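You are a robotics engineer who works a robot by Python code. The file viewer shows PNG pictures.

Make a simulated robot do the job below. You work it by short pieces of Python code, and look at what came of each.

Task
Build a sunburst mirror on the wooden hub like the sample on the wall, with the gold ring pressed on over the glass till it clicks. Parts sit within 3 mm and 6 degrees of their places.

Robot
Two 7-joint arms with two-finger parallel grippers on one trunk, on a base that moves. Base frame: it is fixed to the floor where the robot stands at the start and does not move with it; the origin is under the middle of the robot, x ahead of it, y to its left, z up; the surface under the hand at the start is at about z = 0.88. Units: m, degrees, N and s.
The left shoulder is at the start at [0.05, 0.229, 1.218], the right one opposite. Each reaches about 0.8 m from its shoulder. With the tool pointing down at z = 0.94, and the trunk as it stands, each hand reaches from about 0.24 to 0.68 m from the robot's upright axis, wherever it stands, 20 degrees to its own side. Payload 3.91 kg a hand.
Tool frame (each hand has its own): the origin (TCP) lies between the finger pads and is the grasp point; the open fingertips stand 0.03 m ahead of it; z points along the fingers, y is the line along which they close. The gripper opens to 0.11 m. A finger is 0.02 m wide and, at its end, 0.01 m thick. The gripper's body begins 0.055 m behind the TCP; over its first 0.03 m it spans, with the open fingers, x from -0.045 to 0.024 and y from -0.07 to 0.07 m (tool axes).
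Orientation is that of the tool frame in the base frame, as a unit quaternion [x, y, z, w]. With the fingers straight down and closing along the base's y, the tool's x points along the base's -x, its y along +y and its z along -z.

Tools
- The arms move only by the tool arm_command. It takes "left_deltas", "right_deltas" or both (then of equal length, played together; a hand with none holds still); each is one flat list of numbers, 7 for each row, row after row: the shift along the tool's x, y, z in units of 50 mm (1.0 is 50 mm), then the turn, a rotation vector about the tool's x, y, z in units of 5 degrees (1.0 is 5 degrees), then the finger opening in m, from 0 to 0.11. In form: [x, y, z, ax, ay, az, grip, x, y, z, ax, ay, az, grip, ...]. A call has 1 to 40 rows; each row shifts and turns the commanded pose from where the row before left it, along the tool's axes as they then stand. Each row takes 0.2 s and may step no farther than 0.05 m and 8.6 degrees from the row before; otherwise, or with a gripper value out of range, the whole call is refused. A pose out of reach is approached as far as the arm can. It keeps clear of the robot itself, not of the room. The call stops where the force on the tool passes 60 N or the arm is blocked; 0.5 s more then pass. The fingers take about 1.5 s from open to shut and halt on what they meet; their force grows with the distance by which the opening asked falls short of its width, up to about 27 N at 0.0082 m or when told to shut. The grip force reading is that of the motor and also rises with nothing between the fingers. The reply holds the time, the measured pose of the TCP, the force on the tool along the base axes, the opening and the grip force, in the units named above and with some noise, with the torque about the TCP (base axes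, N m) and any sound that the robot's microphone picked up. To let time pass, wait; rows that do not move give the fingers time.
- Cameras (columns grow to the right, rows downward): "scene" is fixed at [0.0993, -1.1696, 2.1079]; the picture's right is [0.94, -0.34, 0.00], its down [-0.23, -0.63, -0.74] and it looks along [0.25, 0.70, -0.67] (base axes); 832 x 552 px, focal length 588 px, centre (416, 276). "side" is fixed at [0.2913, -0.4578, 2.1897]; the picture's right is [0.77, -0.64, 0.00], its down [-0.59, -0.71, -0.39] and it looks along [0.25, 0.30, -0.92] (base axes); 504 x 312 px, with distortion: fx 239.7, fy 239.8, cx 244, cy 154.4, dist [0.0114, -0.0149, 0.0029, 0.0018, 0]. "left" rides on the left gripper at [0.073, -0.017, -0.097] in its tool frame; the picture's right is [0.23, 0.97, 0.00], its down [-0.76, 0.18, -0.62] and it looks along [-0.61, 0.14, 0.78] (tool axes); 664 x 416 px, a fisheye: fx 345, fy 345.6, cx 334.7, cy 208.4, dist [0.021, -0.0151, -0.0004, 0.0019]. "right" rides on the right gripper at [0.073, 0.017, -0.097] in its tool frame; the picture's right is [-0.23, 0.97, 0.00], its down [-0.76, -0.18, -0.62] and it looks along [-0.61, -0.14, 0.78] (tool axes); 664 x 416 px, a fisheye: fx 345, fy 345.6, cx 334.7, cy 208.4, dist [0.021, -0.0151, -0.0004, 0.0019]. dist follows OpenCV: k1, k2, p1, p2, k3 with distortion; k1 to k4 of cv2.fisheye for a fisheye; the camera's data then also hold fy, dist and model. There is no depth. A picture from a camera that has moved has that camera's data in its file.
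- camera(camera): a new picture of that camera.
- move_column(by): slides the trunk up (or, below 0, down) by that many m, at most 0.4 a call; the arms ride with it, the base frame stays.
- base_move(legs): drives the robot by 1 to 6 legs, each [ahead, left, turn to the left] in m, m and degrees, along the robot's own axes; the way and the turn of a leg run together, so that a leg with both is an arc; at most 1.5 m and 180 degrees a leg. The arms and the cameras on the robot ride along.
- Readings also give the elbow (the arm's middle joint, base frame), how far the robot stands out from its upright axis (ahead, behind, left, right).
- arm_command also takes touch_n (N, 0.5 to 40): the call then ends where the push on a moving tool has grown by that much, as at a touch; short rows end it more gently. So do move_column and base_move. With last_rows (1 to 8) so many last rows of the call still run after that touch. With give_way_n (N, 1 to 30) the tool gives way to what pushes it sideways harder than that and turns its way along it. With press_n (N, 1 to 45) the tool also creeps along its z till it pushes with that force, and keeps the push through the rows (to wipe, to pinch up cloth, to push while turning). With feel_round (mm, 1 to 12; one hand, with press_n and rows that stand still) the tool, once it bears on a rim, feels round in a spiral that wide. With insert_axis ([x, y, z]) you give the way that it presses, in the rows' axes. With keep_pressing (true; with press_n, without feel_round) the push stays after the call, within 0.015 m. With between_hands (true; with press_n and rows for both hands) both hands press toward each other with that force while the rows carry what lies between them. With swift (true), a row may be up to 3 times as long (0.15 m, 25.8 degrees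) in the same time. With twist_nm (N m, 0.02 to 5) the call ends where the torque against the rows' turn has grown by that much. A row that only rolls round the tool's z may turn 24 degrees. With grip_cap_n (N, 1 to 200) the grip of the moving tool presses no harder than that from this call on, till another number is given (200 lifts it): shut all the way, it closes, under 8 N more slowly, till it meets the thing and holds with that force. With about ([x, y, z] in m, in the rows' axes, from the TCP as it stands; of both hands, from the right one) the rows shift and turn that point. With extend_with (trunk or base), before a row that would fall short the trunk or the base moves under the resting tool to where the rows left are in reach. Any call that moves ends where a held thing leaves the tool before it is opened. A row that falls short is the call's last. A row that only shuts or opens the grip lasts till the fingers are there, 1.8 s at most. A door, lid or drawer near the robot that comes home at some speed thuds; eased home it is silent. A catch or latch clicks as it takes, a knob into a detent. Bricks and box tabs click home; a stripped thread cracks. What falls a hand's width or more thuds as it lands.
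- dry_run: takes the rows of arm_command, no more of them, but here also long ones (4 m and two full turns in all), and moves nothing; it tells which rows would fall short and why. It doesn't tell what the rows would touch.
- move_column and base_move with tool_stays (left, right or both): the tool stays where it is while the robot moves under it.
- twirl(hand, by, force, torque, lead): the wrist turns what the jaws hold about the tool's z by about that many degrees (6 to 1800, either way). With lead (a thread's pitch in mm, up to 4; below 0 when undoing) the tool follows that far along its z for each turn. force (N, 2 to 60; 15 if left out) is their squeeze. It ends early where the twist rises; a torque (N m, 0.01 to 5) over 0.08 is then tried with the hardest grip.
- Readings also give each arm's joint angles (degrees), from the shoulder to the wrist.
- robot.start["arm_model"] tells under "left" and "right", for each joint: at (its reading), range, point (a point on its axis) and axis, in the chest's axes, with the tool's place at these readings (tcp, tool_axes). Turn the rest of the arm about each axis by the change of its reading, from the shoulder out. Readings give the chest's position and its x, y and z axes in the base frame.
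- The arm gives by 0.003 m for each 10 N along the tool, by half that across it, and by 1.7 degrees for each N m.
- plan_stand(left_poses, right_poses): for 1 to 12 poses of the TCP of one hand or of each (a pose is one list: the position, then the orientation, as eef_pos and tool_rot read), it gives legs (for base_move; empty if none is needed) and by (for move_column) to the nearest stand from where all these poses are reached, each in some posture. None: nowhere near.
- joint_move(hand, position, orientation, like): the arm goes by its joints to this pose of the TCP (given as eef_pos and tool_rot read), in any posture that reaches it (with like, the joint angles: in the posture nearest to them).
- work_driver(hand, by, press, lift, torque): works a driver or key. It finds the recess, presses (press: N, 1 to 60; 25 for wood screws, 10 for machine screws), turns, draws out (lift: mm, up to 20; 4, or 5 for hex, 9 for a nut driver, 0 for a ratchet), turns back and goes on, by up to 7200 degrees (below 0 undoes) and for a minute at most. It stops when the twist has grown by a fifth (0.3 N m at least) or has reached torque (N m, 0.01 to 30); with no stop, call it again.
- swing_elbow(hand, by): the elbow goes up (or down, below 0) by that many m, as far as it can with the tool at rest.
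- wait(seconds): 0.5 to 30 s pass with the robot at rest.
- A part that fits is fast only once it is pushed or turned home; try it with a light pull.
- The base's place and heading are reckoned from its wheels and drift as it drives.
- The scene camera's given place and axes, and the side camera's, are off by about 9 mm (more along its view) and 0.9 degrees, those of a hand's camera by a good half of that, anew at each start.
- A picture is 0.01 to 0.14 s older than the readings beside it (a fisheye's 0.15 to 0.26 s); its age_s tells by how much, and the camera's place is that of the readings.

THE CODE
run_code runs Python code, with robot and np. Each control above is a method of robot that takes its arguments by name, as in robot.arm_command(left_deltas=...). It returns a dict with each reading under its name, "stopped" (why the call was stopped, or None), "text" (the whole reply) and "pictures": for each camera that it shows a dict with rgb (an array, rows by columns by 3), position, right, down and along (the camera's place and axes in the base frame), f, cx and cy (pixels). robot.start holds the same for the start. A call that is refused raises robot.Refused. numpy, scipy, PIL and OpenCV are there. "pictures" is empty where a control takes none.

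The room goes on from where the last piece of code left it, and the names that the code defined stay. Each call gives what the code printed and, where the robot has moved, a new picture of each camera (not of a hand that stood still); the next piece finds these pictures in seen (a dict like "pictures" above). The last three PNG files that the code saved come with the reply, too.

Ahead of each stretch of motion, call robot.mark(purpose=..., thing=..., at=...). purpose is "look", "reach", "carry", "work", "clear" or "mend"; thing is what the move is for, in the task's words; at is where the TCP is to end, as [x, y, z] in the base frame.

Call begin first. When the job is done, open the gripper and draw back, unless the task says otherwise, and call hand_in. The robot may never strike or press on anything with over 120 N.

Request:
begin()

```text
The code runs in /workdir/runs/start0.
time_s: 0.0
left_eef_pos: [0.4107, 0.0693, 1.1704]
left_tool_rot: [-0.001, 1.0, 0.0, 0.0]
left_wrist_force: [-0.2, 0.2, -0.8]
left_torque: [0.0, -0.01, -0.01]
left_gripper_width: 0.1099
left_finger_force: 0.1
left_joint angles: [110.8, 27.0, -89.2, 100.9, -69.8, 96.4, -104.8]
left_elbow: [0.317, 0.3493, 1.3177]
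right_eef_pos: [0.3479, -0.2291, 1.1597]
right_tool_rot: [0.0, 1.0, 0.001, 0.001]
right_wrist_force: [0.3, -0.5, 0.0]
right_torque: [0.01, -0.01, 0.01]
right_gripper_width: 0.11
right_finger_force: 0.0
right_joint angles: [86.4, 55.8, -58.0, 123.2, -74.9, 115.2, -109.8]
right_elbow: [0.2379, -0.4759, 1.2162]
trunk travel left (down, up): [-0.438, 0.065]
robot x, y, heading: [-0.0019, -0.0008, -0.0]
stands out: [0.456, 0.295, 0.407, 0.545]
chest position: [0.0008, 0.0003, 1.2187]
chest axes: [[1.0, 0.0, 0.0], [0.0, 1.0, 0.0], [0.0, 0.0, 1.0]]
at 0 s; pictures: scene, right, left, side
```

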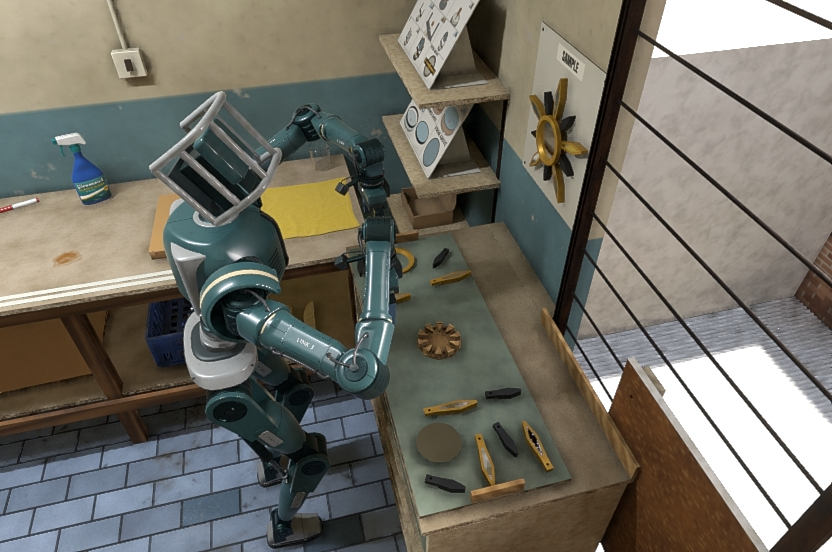

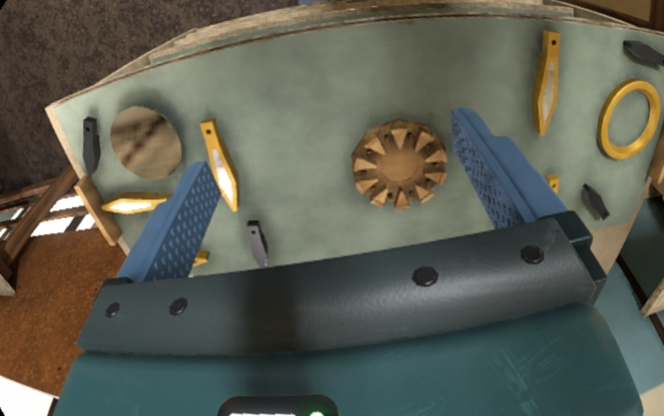

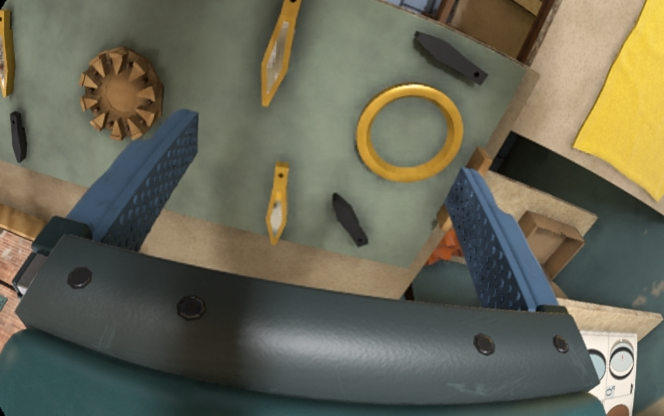

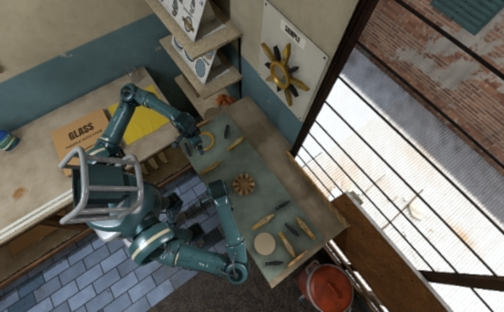

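```python
from PIL import Image
import cv2, os
print(robot.start.keys())
P=robot.start['pictures']
for k,v in P.items():
    print(k,{a:(b if a!='rgb' else b.shape) for a,b in v.items()})
def crop(p,box,s,name):
    im=Image.fromarray(p['rgb'] if isinstance(p,dict) else p).crop(box)
    im=im.resize((int(im.width*s),int(im.height*s)),Image.BICUBIC); im.save(name)
crop(P['scene'],(490,20,630,240),5,'a.png')
crop(P['scene'],(370,220,600,520),4,'b.png')
crop(P['side'],(240,10,340,130),8,'c.png')
print(os.getcwd())
print(robot.start['arm_model'])
```

```text
dict_keys(['stopped', 'text', 'time_s', 'left_eef_pos', 'left_tool_rot', 'left_wrist_force', 'left_torque', 'left_gripper_width', 'left_finger_force', 'left_joint angles', 'left_elbow', 'right_eef_pos', 'right_tool_rot', 'right_wrist_force', 'right_torque', 'right_gripper_width', 'right_finger_force', 'right_joint angles', 'right_elbow', 'trunk travel left (down, up)', 'robot x, y, heading', 'stands out', 'chest position', 'chest axes', 'pictures', 'arm_model'])
scene {'position': array([ 0.0993, -1.1696,  2.1079]), 'right': array([ 0.941 , -0.3385,  0.    ]), 'down': array([-0.228 , -0.6337, -0.7393]), 'along': array([ 0.2502,  0.6956, -0.6734]), 'f': 587.6, 'cx': 416.0, 'cy': 276.0, 'age_s': 0.024, 'rgb': (552, 832, 3)}
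right {'position': array([ 0.2762, -0.2106,  1.2575]), 'right': array([ 0.2273,  0.9738, -0.0012]), 'down': array([ 0.7626, -0.1772,  0.6222]), 'along': array([ 0.6057, -0.1423, -0.7829]), 'f': 345.0, 'cx': 334.7, 'cy': 208.4, 'fy': 345.6, 'dist': array([ 0.021 , -0.0151, -0.0004,  0.0019]), 'model': 'fisheye', 'age_s': 0.164, 'rgb': (416, 664, 3)}
left {'position': array([0.338 , 0.0523, 1.2686]), 'right': array([-2.286e-01,  9.735e-01,  9.000e-04]), 'down': array([0.7611, 0.1782, 0.6237]), 'along': array([ 0.607 ,  0.1432, -0.7817]), 'f': 345.0, 'cx': 334.7, 'cy': 208.4, 'fy': 345.6, 'dist': array([ 0.021 , -0.0151, -0.0004,  0.0019]), 'model': 'fisheye', 'age_s': 0.188, 'rgb': (416, 664, 3)}
side {'position': array([ 0.2913, -0.4578,  2.1897]), 'right': array([ 0.7724, -0.6351,  0.    ]), 'down': array([-0.5855, -0.712 , -0.3876]), 'along': array([ 0.2462,  0.2994, -0.9218]), 'f': 239.7, 'cx': 244.0, 'cy': 154.4, 'fy': 239.8, 'dist': array([ 0.0114, -0.0149,  0.0029,  0.0018,  0.    ]), 'model': 'radial', 'age_s': 0.038, 'rgb': (312, 504, 3)}
/workdir/runs/start0
{'left': {'at': [110.81, 27.03, -89.16, 100.88, -69.77, 96.41, -104.77], 'range': [[-66.0, 170.0], [-23.0, 147.0], [-147.0, 147.0], [2.0, 144.0], [-164.0, 164.0], [-115.0, 115.0], [-172.0, 172.0]], 'point': [[0.05, 0.1646, 0.0], [0.05, 0.229, 0.0], [0.1274, 0.2713, 0.0294], [0.3165, 0.352, 0.1016], [0.3589, 0.2654, 0.1193], [0.4109, 0.0695, 0.1422], [0.4109, 0.0695, 0.0872]], 'axis': [[0.0, -1.0, 0.0], [-0.3553, 0.0, 0.9348], [-0.8327, -0.4544, -0.3165], [0.3614, -0.013, -0.9323], [-0.2549, 0.9604, -0.1122], [0.9665, 0.2565, 0.0003], [-0.0004, 0.0005, 1.0]], 'slides': [False, False, False, False, False, False, False], 'tcp': [0.411, 0.0694, -0.0478], 'tool_axes': [[-1.0, -0.0017, -0.0004], [-0.0017, 1.0, -0.0005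], [0.0004, -0.0005, -1.0]]}, 'right': {'at': [86.4, 55.8, -57.97, 123.18, -74.89, 115.16, -109.8], 'range': [[-66.0, 170.0], [-23.0, 147.0], [-147.0, 147.0], [2.0, 144.0], [-164.0, 164.0], [-115.0, 115.0], [-172.0, 172.0]], 'point': [[0.05, -0.1646, 0.0], [0.05, -0.229, 0.0], [0.1022, -0.3059, -0.0033], [0.2386, -0.4759, -0.0012], [0.2854, -0.4027, 0.0443], [0.3479, -0.229, 0.1311], [0.3479, -0.229, 0.0761]], 'axis': [[0.0, -1.0, 0.0], [-0.0628, 0.0, -0.998], [0.561, -0.827, -0.0353], [-0.3846, -0.2981, 0.8736], [0.3065, 0.8515, 0.4255], [-0.9409, 0.3388, -0.0003], [0.0004, 0.0002, -1.0]], 'slides': [False, False, False, False, False, False, False], 'tcp': [0.348, -0.229, -0.0589], 'tool_axes': [[-1.0, 0.0001, -0.0004], [0.0001, 1.0, 0.0002], [0.0004, 0.0002, -1.0]]}}
at 0 s; pictures: a.png, b.png, c.png
```

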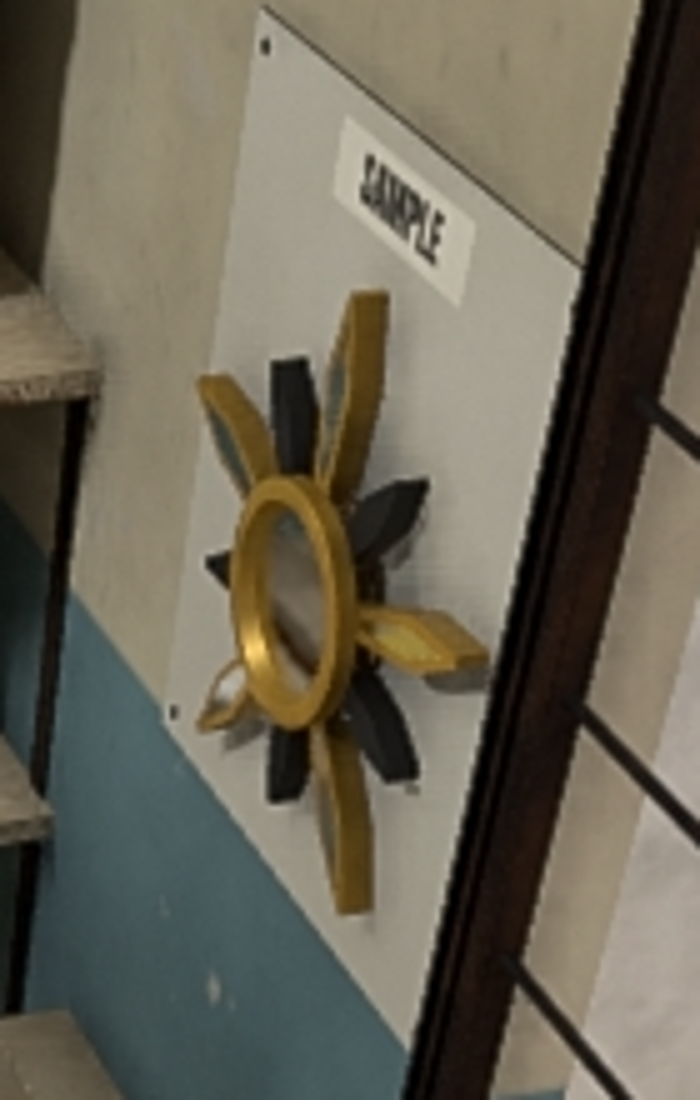

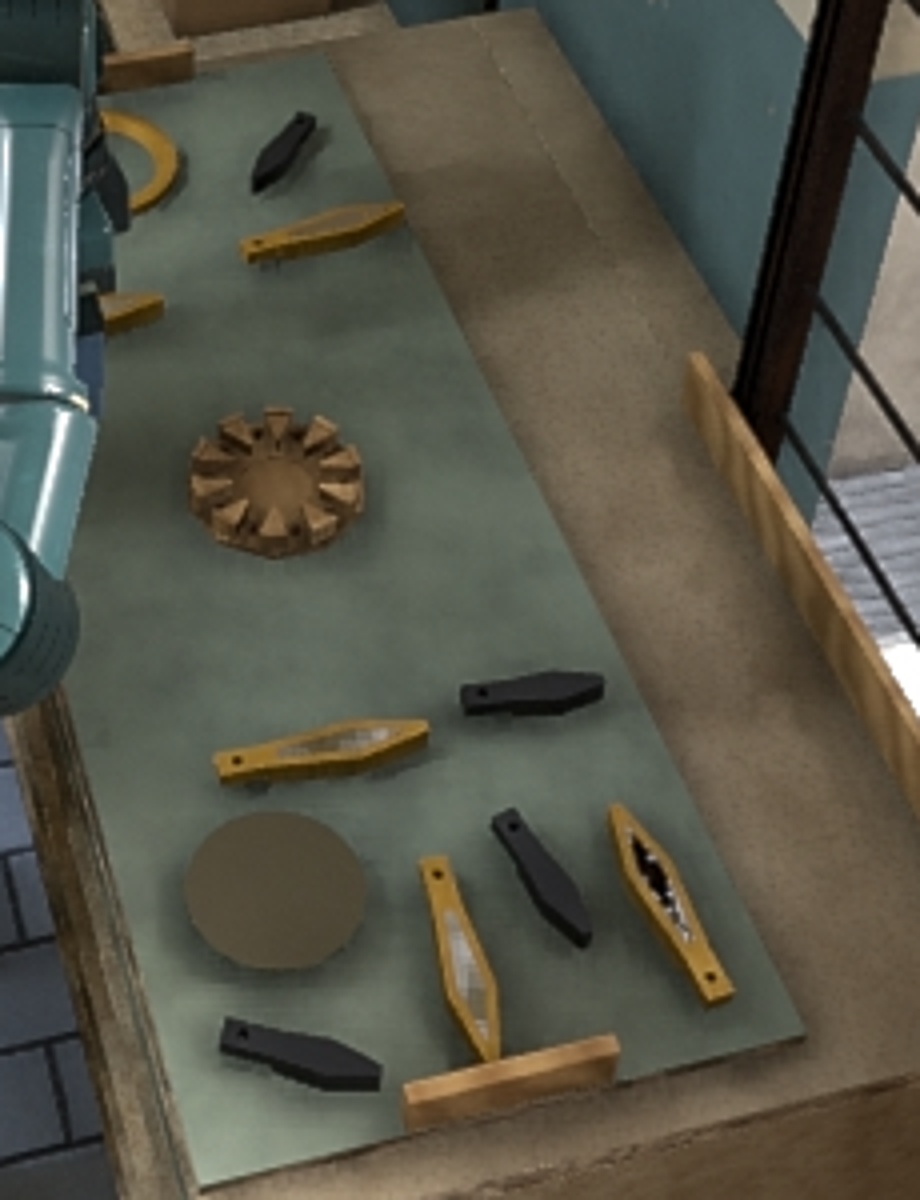

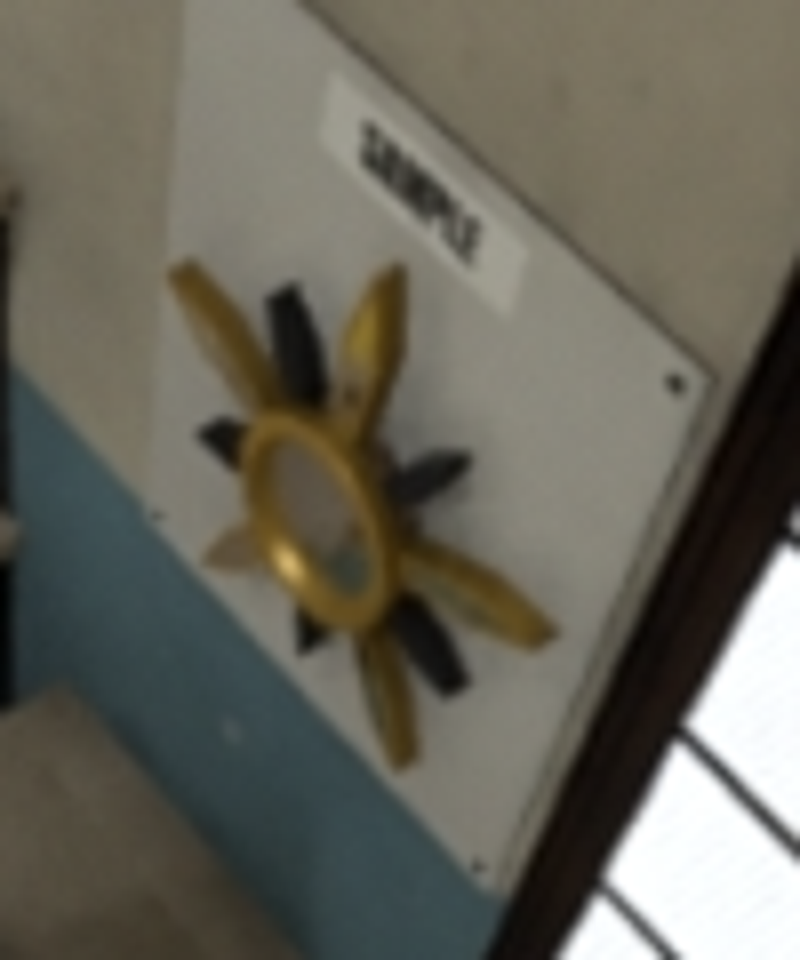

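```python
crop(P['right'],(335,105,465,225),8,'a.png')
crop(P['left'],(240,0,520,260),4,'b.png')
crop(P['right'],(60,90,290,280),5,'c.png')
```

```text
at 0 s; pictures: a.png, b.png, c.png
```

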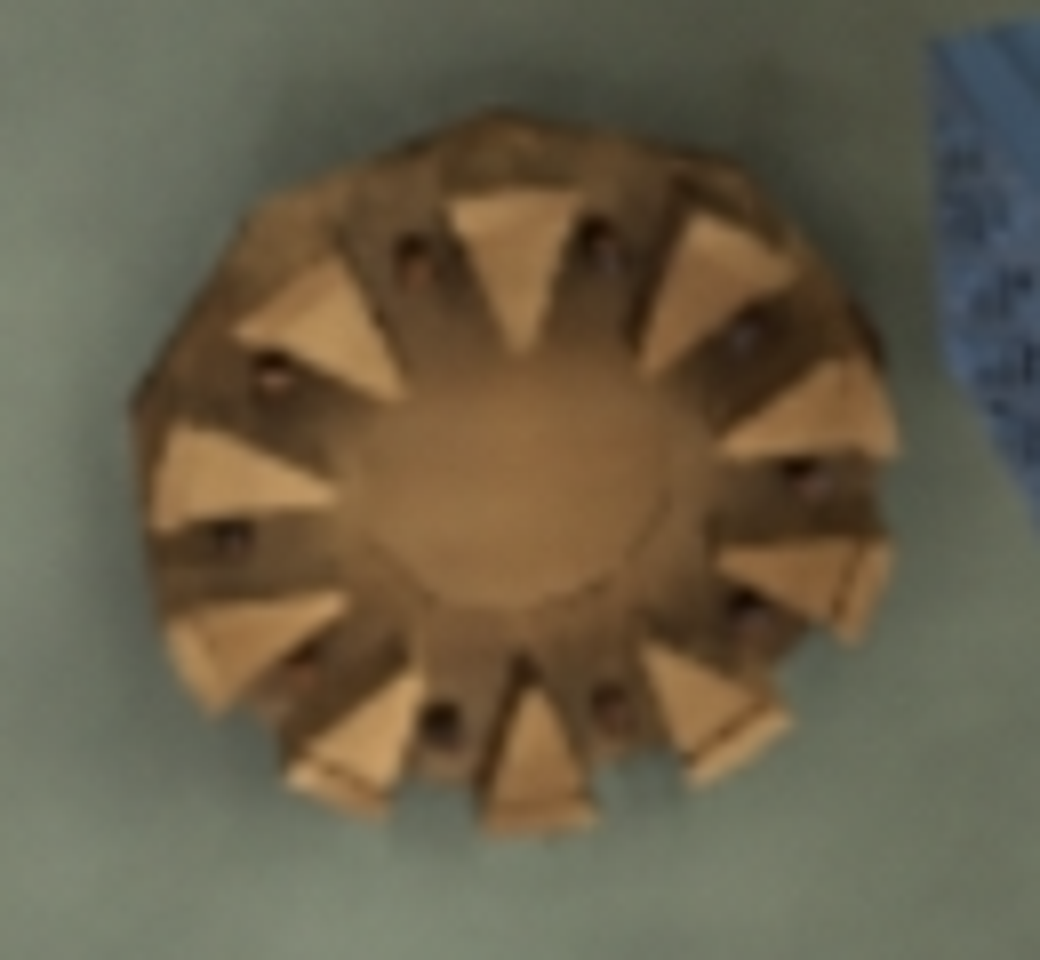

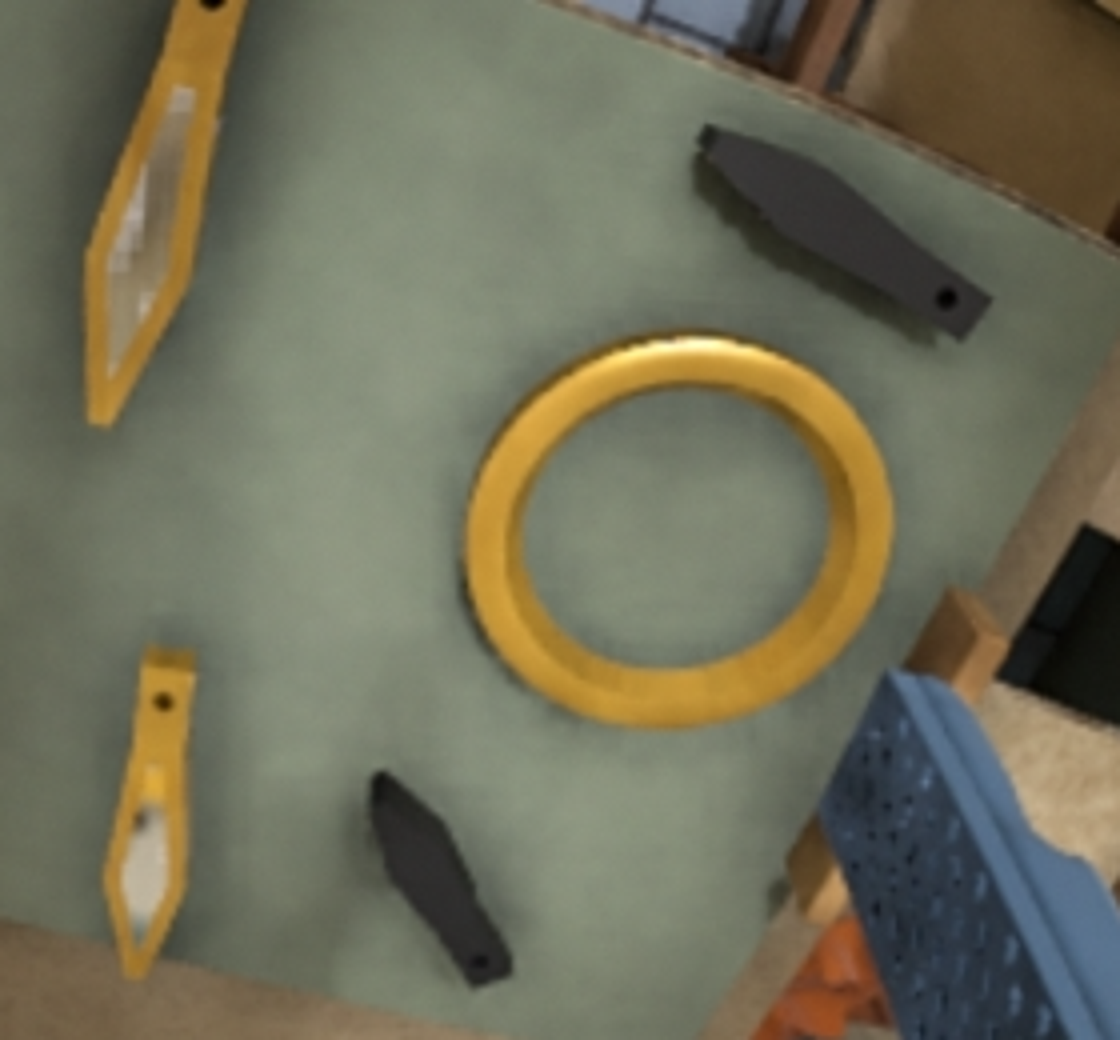

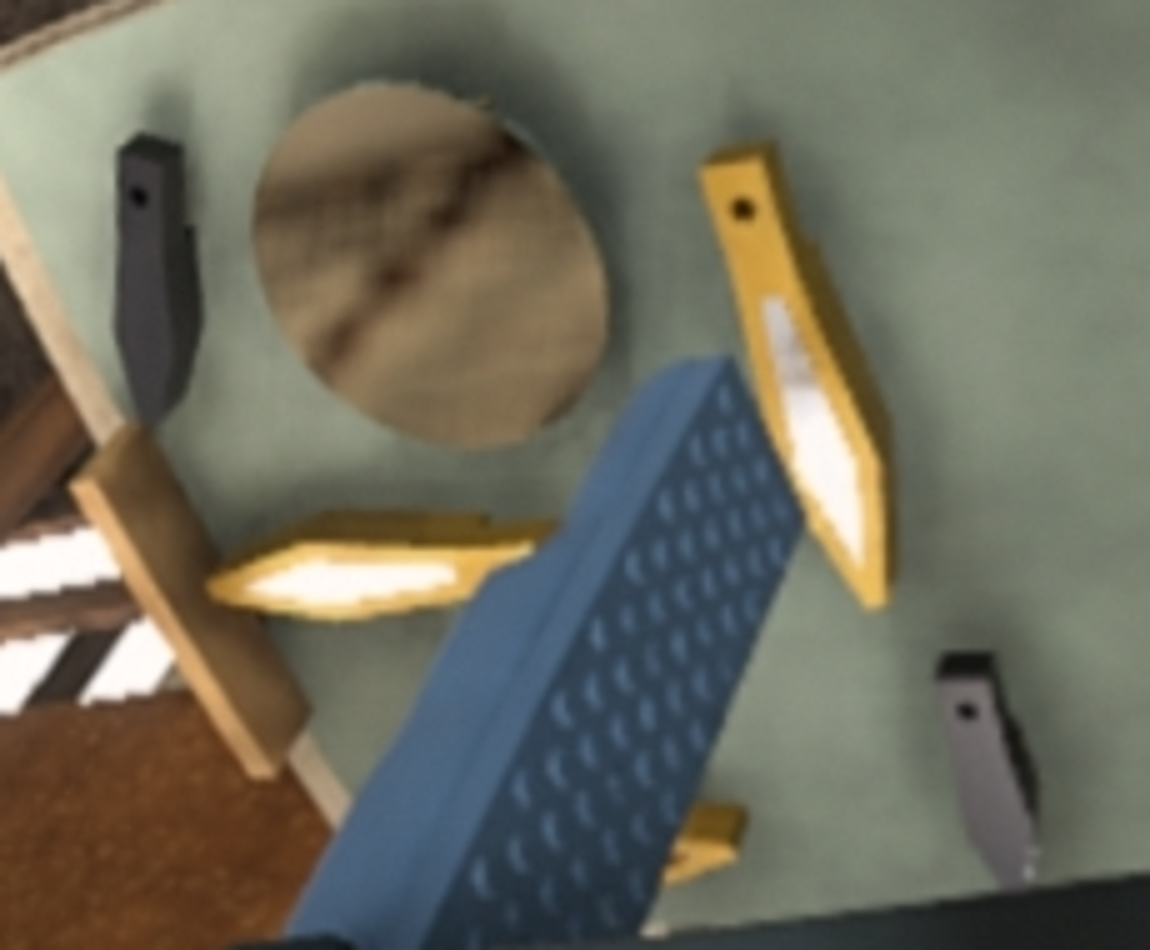

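```python
crop(P['scene'],(380,0,510,200),5,'a.png')
crop(P['left'],(65,35,180,155),8,'b.png')
crop(P['side'],(170,90,350,300),5,'c.png')
```

```text
at 0 s; pictures: a.png, b.png, c.png
```

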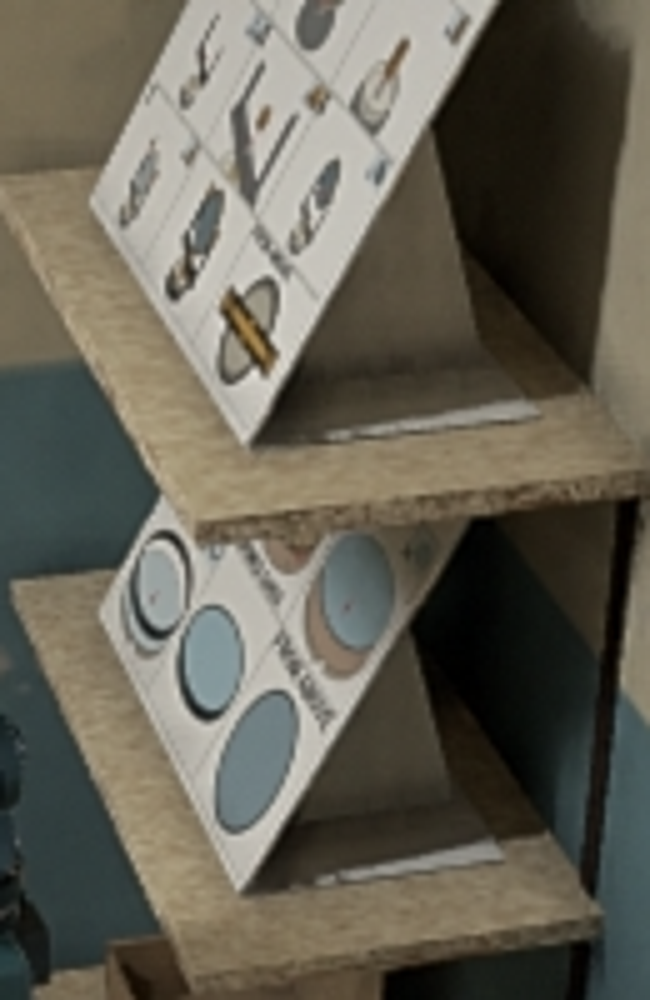

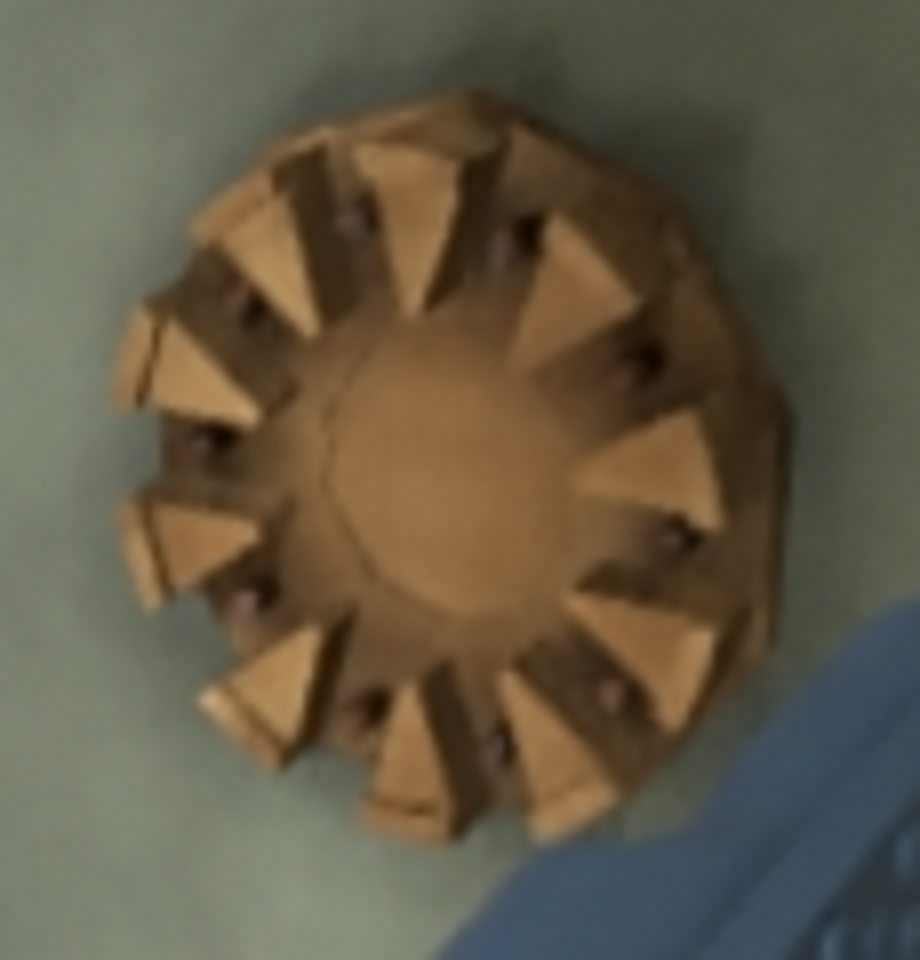

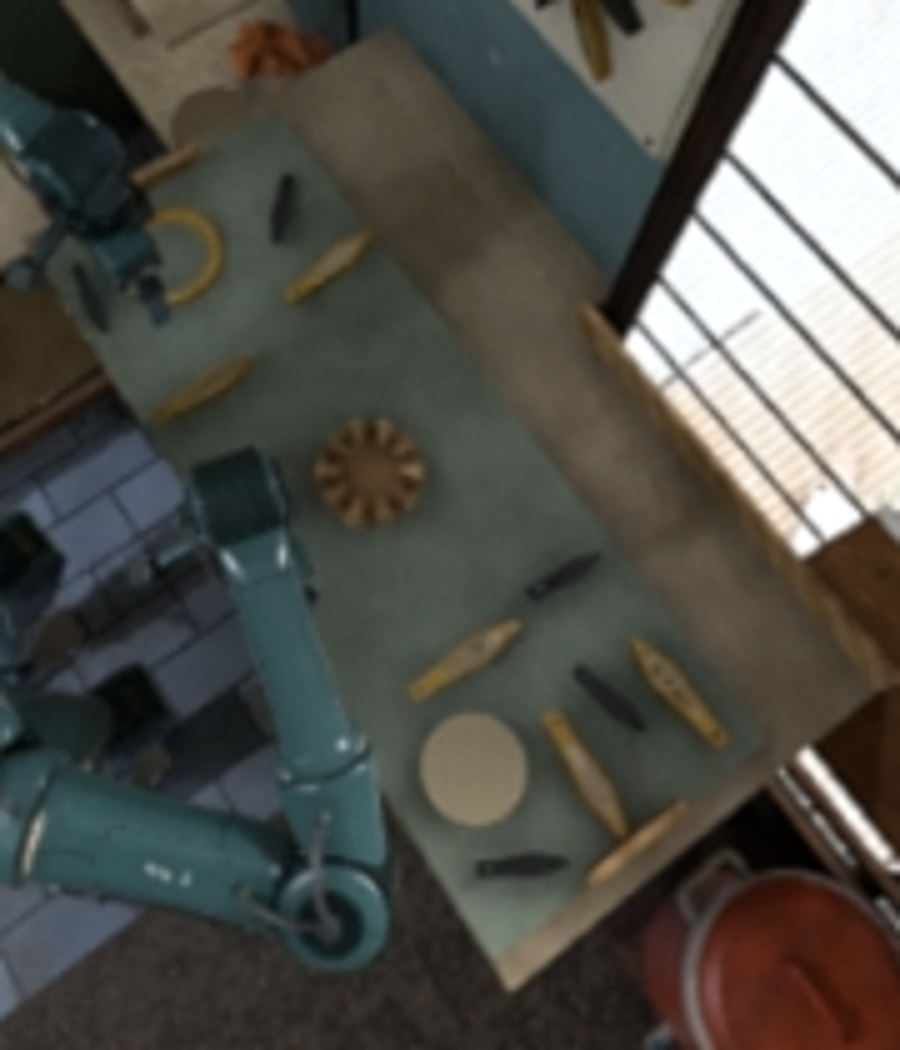

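```python
from scipy.spatial.transform import Rotation as Rot
from scipy.optimize import least_squares
def camR(p): return np.array([p['right'],p['down'],p['along']],float)
def proj(p,X):
    X=np.asarray(X,float); sh=X.shape[:-1]
    c=(X.reshape(-1,3)-p['position'])@camR(p).T
    fx=p['f']; fy=p.get('fy',fx); m=p.get('model')
    if m=='fisheye':
        r=np.hypot(c[:,0],c[:,1]); th=np.arctan2(r,c[:,2]); k=p['dist']
        td=th*(1+k[0]*th**2+k[1]*th**4+k[2]*th**6+k[3]*th**8)
        s=td/np.maximum(r,1e-12); x=c[:,0]*s; y=c[:,1]*s
    else:
        x=c[:,0]/c[:,2]; y=c[:,1]/c[:,2]
        if m=='radial':
            k1,k2,p1,p2,k3=p['dist']; r2=x*x+y*y; d=1+k1*r2+k2*r2**2+k3*r2**3
            x,y=x*d+2*p1*x*y+p2*(r2+2*x*x), y*d+p1*(r2+2*y*y)+2*p2*x*y
    return np.stack([fx*x+p['cx'],fy*y+p['cy']],-1).reshape(*sh,2)
def ray(p,uv):
    uv=np.asarray(uv,float).reshape(-1,2)
    fx=p['f']; fy=p.get('fy',fx); m=p.get('model')
    x=(uv[:,0]-p['cx'])/fx; y=(uv[:,1]-p['cy'])/fy
    if m=='fisheye':
        td=np.hypot(x,y); th=td.copy(); k=p['dist']
        for _ in range(20):
            f=th*(1+k[0]*th**2+k[1]*th**4+k[2]*th**6+k[3]*th**8)-td
            th-=f/(1+3*k[0]*th**2+5*k[1]*th**4+7*k[2]*th**6+9*k[3]*th**8)
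        s=np.sin(th)/np.maximum(td,1e-12); d=np.stack([x*s,y*s,np.cos(th)],-1)
    else:
        if m=='radial':
            K=np.array([[fx,0,p['cx']],[0,fy,p['cy']],[0,0,1]])
            q=cv2.undistortPoints(uv.reshape(-1,1,2),K,np.array(p['dist'])).reshape(-1,2); x,y=q[:,0],q[:,1]
        d=np.stack([x,y,np.ones_like(x)],-1); d/=np.linalg.norm(d,axis=1)[:,None]
    return d@camR(p)
def onz(p,uv,z):
    d=ray(p,uv); t=(z-p['position'][2])/d[:,2]
    return np.squeeze(p['position']+d*t[:,None])
def tri(obs):
    A=np.zeros((3,3)); b=np.zeros(3)
    for p,uv in obs:
        d=ray(p,uv)[0]; M=np.eye(3)-np.outer(d,d); A+=M; b+=M@p['position']
    X=np.linalg.solve(A,b)
    return X,[np.round(proj(p,X)-uv,1) for p,uv in obs]
def ortho(p,x0,x1,y0,y1,z,res=0.001,grid=0.05,name=None):
    # picture: up = +x, left = +y
    xs=np.arange(x1,x0,-res); ys=np.arange(y1,y0,-res)
    G=np.stack([*np.meshgrid(xs,ys,indexing='ij'),np.full((len(xs),len(ys)),z)],-1)
    uv=proj(p,G).astype(np.float32)
    im=cv2.remap(p['rgb'],uv[...,0],uv[...,1],cv2.INTER_CUBIC)
    if grid:
        ov=im.copy()
        for x in np.arange(np.ceil(x0/grid)*grid,x1,grid):
            r=int(round((x1-x)/res)); cv2.line(ov,(0,r),(im.shape[1],r),(255,255,255),1)
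        for y in np.arange(np.ceil(y0/grid)*grid,y1,grid):
            c=int(round((y1-y)/res)); cv2.line(ov,(c,0),(c,im.shape[0]),(255,255,255),1)
        im=cv2.addWeighted(ov,0.25,im,0.75,0)
        for x in np.arange(np.ceil(x0/grid)*grid,x1,grid):
            r=int(round((x1-x)/res)); cv2.putText(im,'%.3f'%x,(0,r-2),0,0.38,(255,255,0),1)
        for y in np.arange(np.ceil(y0/grid)*grid,y1,grid):
            c=int(round((y1-y)/res)); cv2.putText(im,'%.2f'%y,(c+1,10),0,0.38,(0,255,255),1)
    if name: Image.fromarray(im).save(name)
    return im
ortho(P['scene'],0.25,0.8,-0.7,0.35,0.89,0.0008,name='a.png')
ortho(P['right'],0.25,0.8,-0.7,0.35,0.89,0.0008,name='b.png')
ortho(P['left'],0.25,0.8,-0.7,0.35,0.89,0.0008,name='c.png');
```

```text
at 0 s; pictures: a.png, b.png, c.png
```

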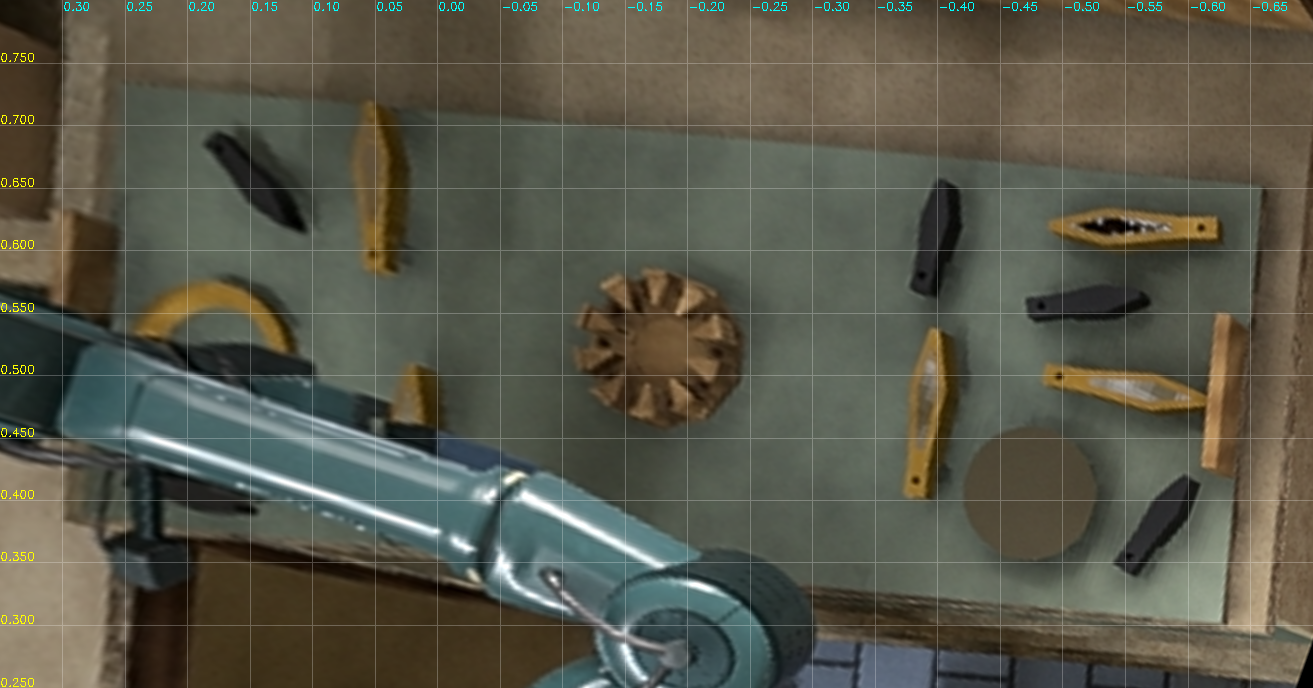

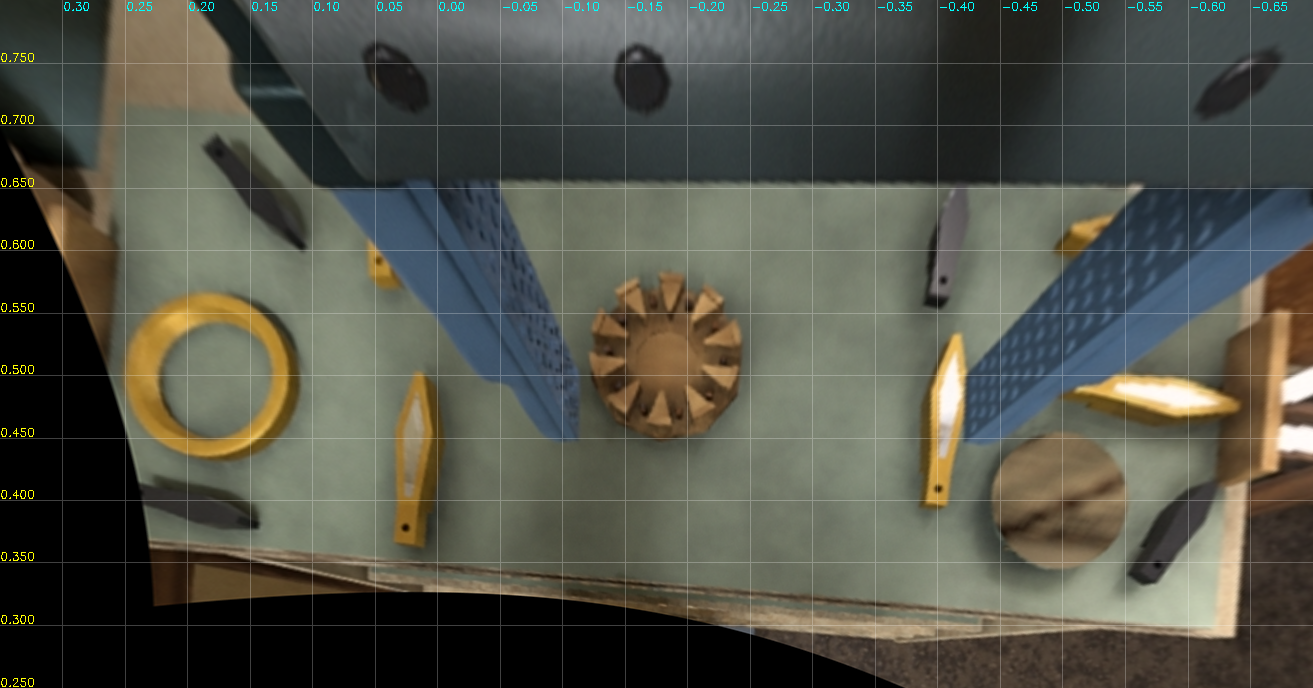

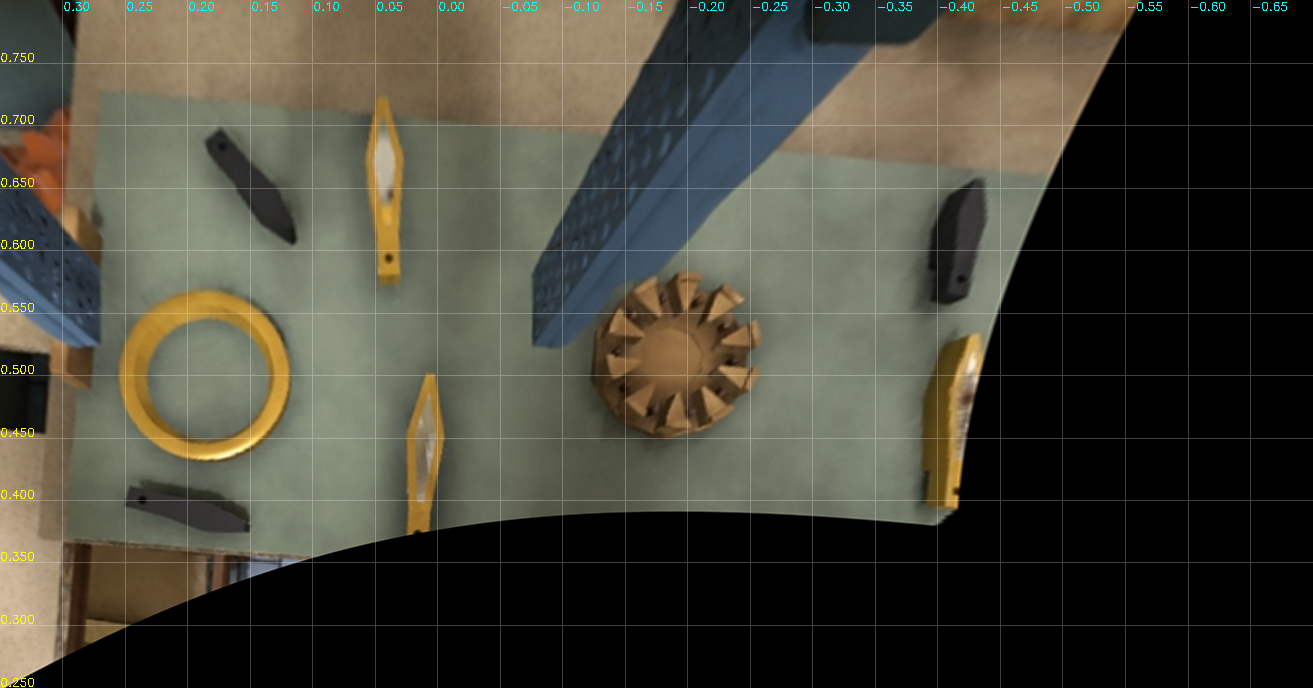

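```python
def snap(cam,n=4):
    rs=[robot.camera(camera=cam) for _ in range(n)]
    ps=[r['pictures'][cam] for r in rs]
    p=dict(ps[-1]); p['rgb']=np.clip(np.mean([q['rgb'].astype(float) for q in ps],0)+0.5,0,255).astype(np.uint8)
    for k in ('position','right','down','along'): p[k]=np.mean([q[k] for q in ps],0)
    p['all']=[q['position'] for q in ps]
    return p,rs
S0={}
for c in ('scene','side','left','right'):
    S0[c],rs=snap(c,6)
    print(c,S0[c]['all'])
print(rs[-1].keys()); print(rs[-1]['text'])
crop(S0['right'],(335,105,465,225),8,'a.png')
crop(S0['scene'],(400,370,570,510),7,'b.png')
crop(S0['scene'],(500,60,610,220),7,'c.png')
```

```text
scene [array([ 0.0993, -1.1696,  2.1079]), array([ 0.0993, -1.1696,  2.1079]), array([ 0.0993, -1.1696,  2.1079]), array([ 0.0993, -1.1696,  2.1079]), array([ 0.0993, -1.1696,  2.1079]), array([ 0.0993, -1.1696,  2.1079])]
side [array([ 0.2913, -0.4578,  2.1897]), array([ 0.2913, -0.4578,  2.1897]), array([ 0.2913, -0.4578,  2.1897]), array([ 0.2913, -0.4578,  2.1897]), array([ 0.2913, -0.4578,  2.1897]), array([ 0.2913, -0.4578,  2.1897])]
left [array([0.338 , 0.0523, 1.2686]), array([0.338 , 0.0523, 1.2686]), array([0.338 , 0.0523, 1.2686]), array([0.338 , 0.0523, 1.2686]), array([0.338 , 0.0523, 1.2686]), array([0.338 , 0.0523, 1.2686])]
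right [array([ 0.2762, -0.2106,  1.2575]), array([ 0.2762, -0.2106,  1.2575]), array([ 0.2762, -0.2106,  1.2575]), array([ 0.2762, -0.2106,  1.2575]), array([ 0.2762, -0.2106,  1.2575]), array([ 0.2762, -0.2106,  1.2575])]
dict_keys(['stopped', 'text', 'taken', 'pictures'])
taken
at 0 s; pictures: a.png, b.png, c.png
```

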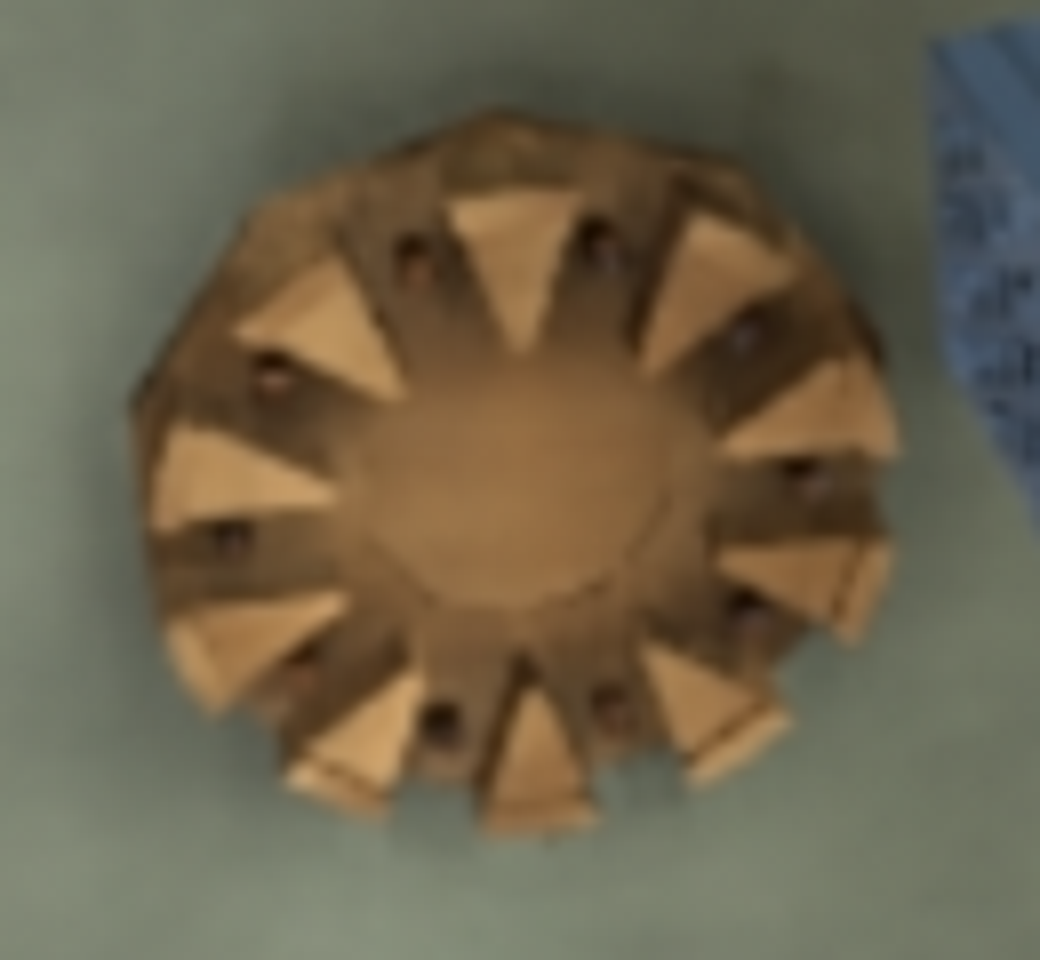

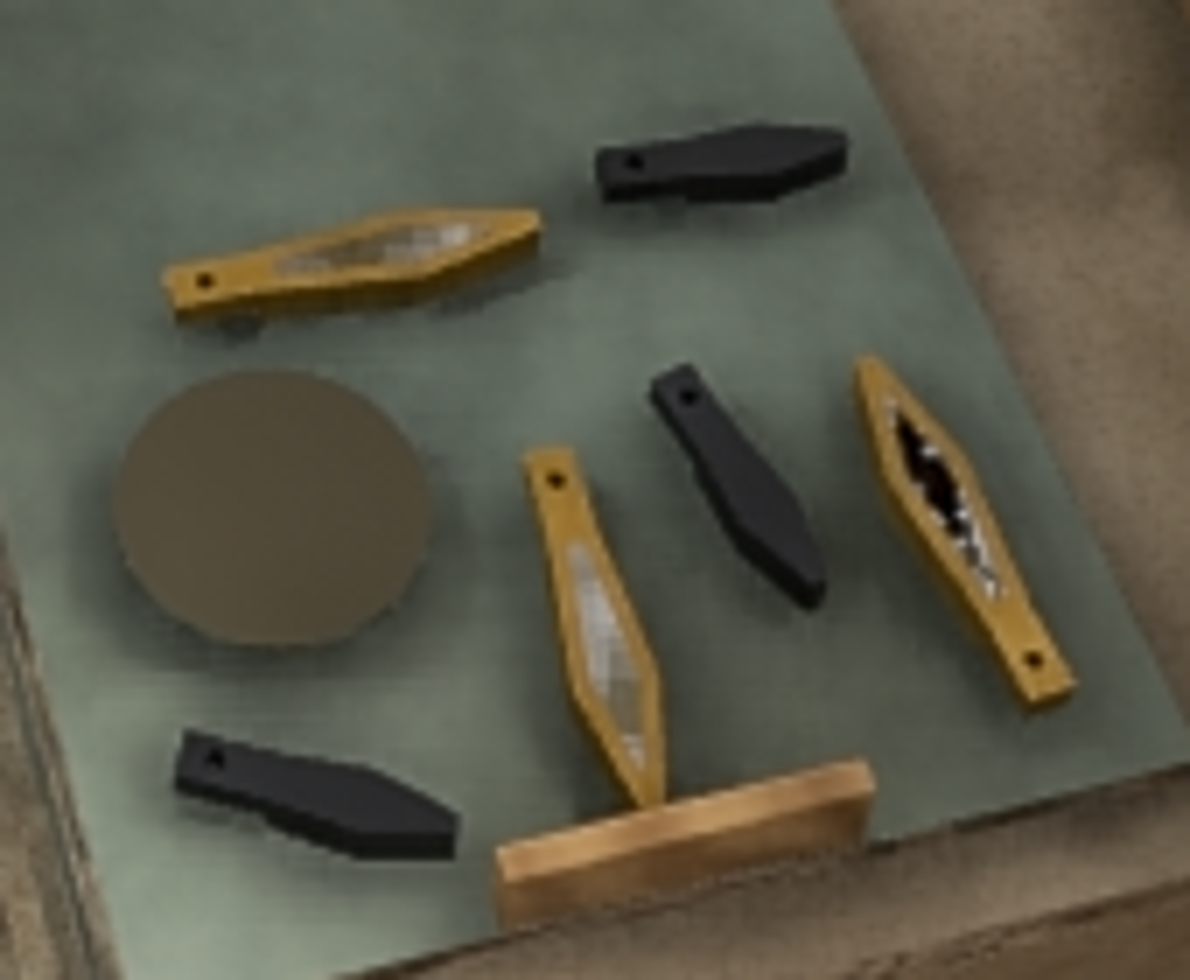

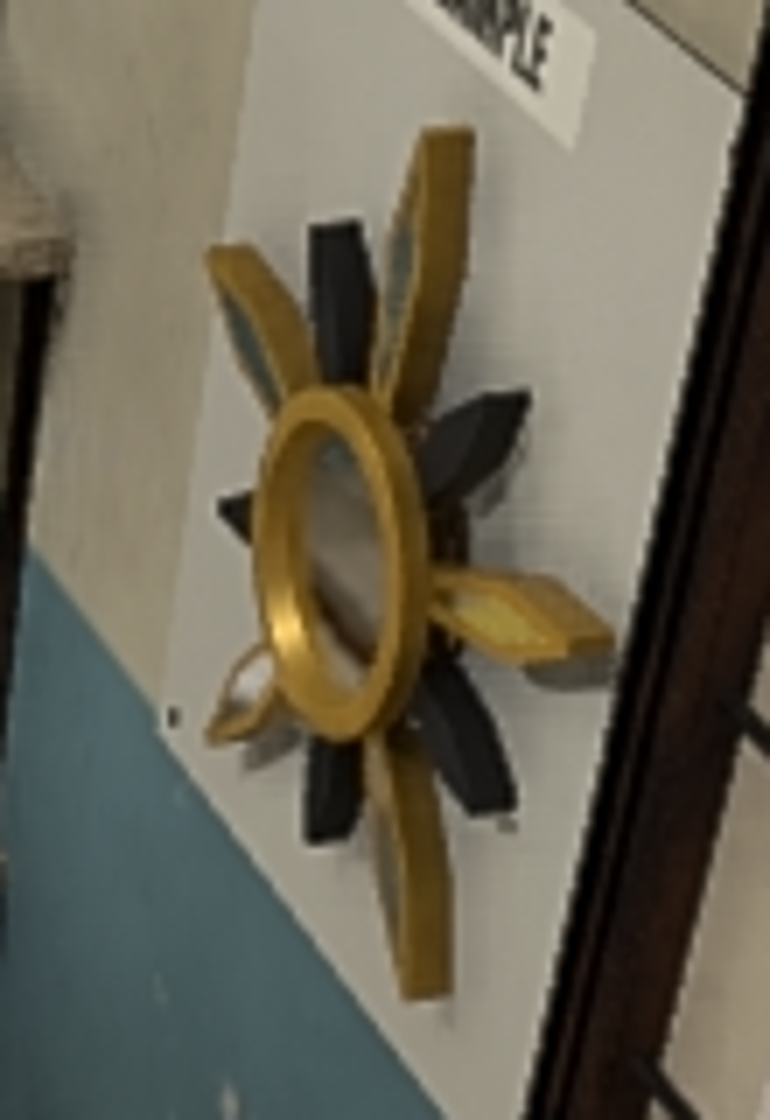

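```python
def dark(p,uv,r=4):
    g=p['rgb'].astype(float).sum(2); u,v=uv
    for _ in range(3):
        u0,v0=int(round(u)),int(round(v))
        w=g[max(v0-r,0):v0+r+1,u0-r:u0+r+1]
        yy,xx=np.mgrid[max(v0-r,0):v0+r+1,u0-r:u0+r+1]
        m=(np.hypot(xx-u,yy-v)<=r)
        lo=w[m].min(); hi=np.median(w[m])
        ww=np.clip((lo+0.7*(hi-lo))-w,0,None)*m
        u=(ww*xx).sum()/ww.sum(); v=(ww*yy).sum()/ww.sum()
    return np.array([u,v])
def o2w(c,r,x1=0.8,y1=0.35,res=0.0008,z=0.89): return np.array([x1-r*res,y1-c*res,z])
H={'G2':dict(scene=(372,254),right=(378,260),left=(389,258)),
   'B2':dict(scene=(216,148),right=(218,151),left=(222,146)),
   'G3':dict(scene=(915,480),right=(938,488),left=(956,491)),
   'B3':dict(scene=(922,275),right=(943,280),left=(961,278)),
   'G1':dict(right=(405,527),left=(417,533)),
   'B5':dict(scene=(1129,556),right=(1157,565)),
   'B1':dict(left=(142,499)),
   'G4':dict(scene=(1201,228)),'B4':dict(scene=(1041,306)),'G5':dict(scene=(1059,376))}
HU={}
for k,d in H.items():
    HU[k]={c:dark(S0[c],proj(S0[c],o2w(*q)),2 if c=='scene' else 3) for c,q in d.items()}
    if 'left' in d and 'right' in d: print(k,'LR',tri([(S0[c],HU[k][c]) for c in ('left','right')]))
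    if len(d)>1: print(k,'all',tri([(S0[c],HU[k][c]) for c in d]))
# wedge tips
tr=np.array([(521,355),(645,375),(720,452),(720,563),(643,645),(535,688),(420,668),(350,598),(337,495),(405,402)])/8+[335,105]-0.5
tl=np.array([(512,372),(575,478),(568,598),(502,672),(412,683),(325,627),(258,535),(263,417),(316,337),(412,316)])/8+[65,35]-0.5
for a,b in zip(tr,tl): print(tri([(S0['right'],a),(S0['left'],b)]))
```

```text
G2 LR (array([0.58466875, 0.04015967, 0.90059918]), [array([ 0.5, -1.2]), array([-0.1,  1.2])])
G2 all (array([0.58930575, 0.04146636, 0.89822822]), [array([-1.2,  0.9]), array([-0.6,  2.6]), array([1.3, 0.9])])
B2 LR (array([0.67608544, 0.1712299 , 0.8945856 ]), [array([ 0.5, -1.3]), array([-0.1,  1.2])])
B2 all (array([0.67898955, 0.17258577, 0.89230924]), [array([-0.3,  0.1]), array([-0.6,  1.5]), array([ 0.8, -0.8])])
Traceback (most recent call last):
  File "code6", line 24, in <module>
    HU[k]={c:dark(S0[c],proj(S0[c],o2w(*q)),2 if c=='scene' else 3) for c,q in d.items()}
             ~~~~^^^^^^^^^^^^^^^^^^^^^^^^^^^^^^^^^^^^^^^^^^^^^^^^^^
  File "code6", line 9, in dark
    lo=w[m].min(); hi=np.median(w[m])
       ~^^^
IndexError: boolean index did not match indexed array along axis 1; size of axis is 0 but size of corresponding boolean axis is 7
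at 0 s; pictures: none, as the robot has not moved
```

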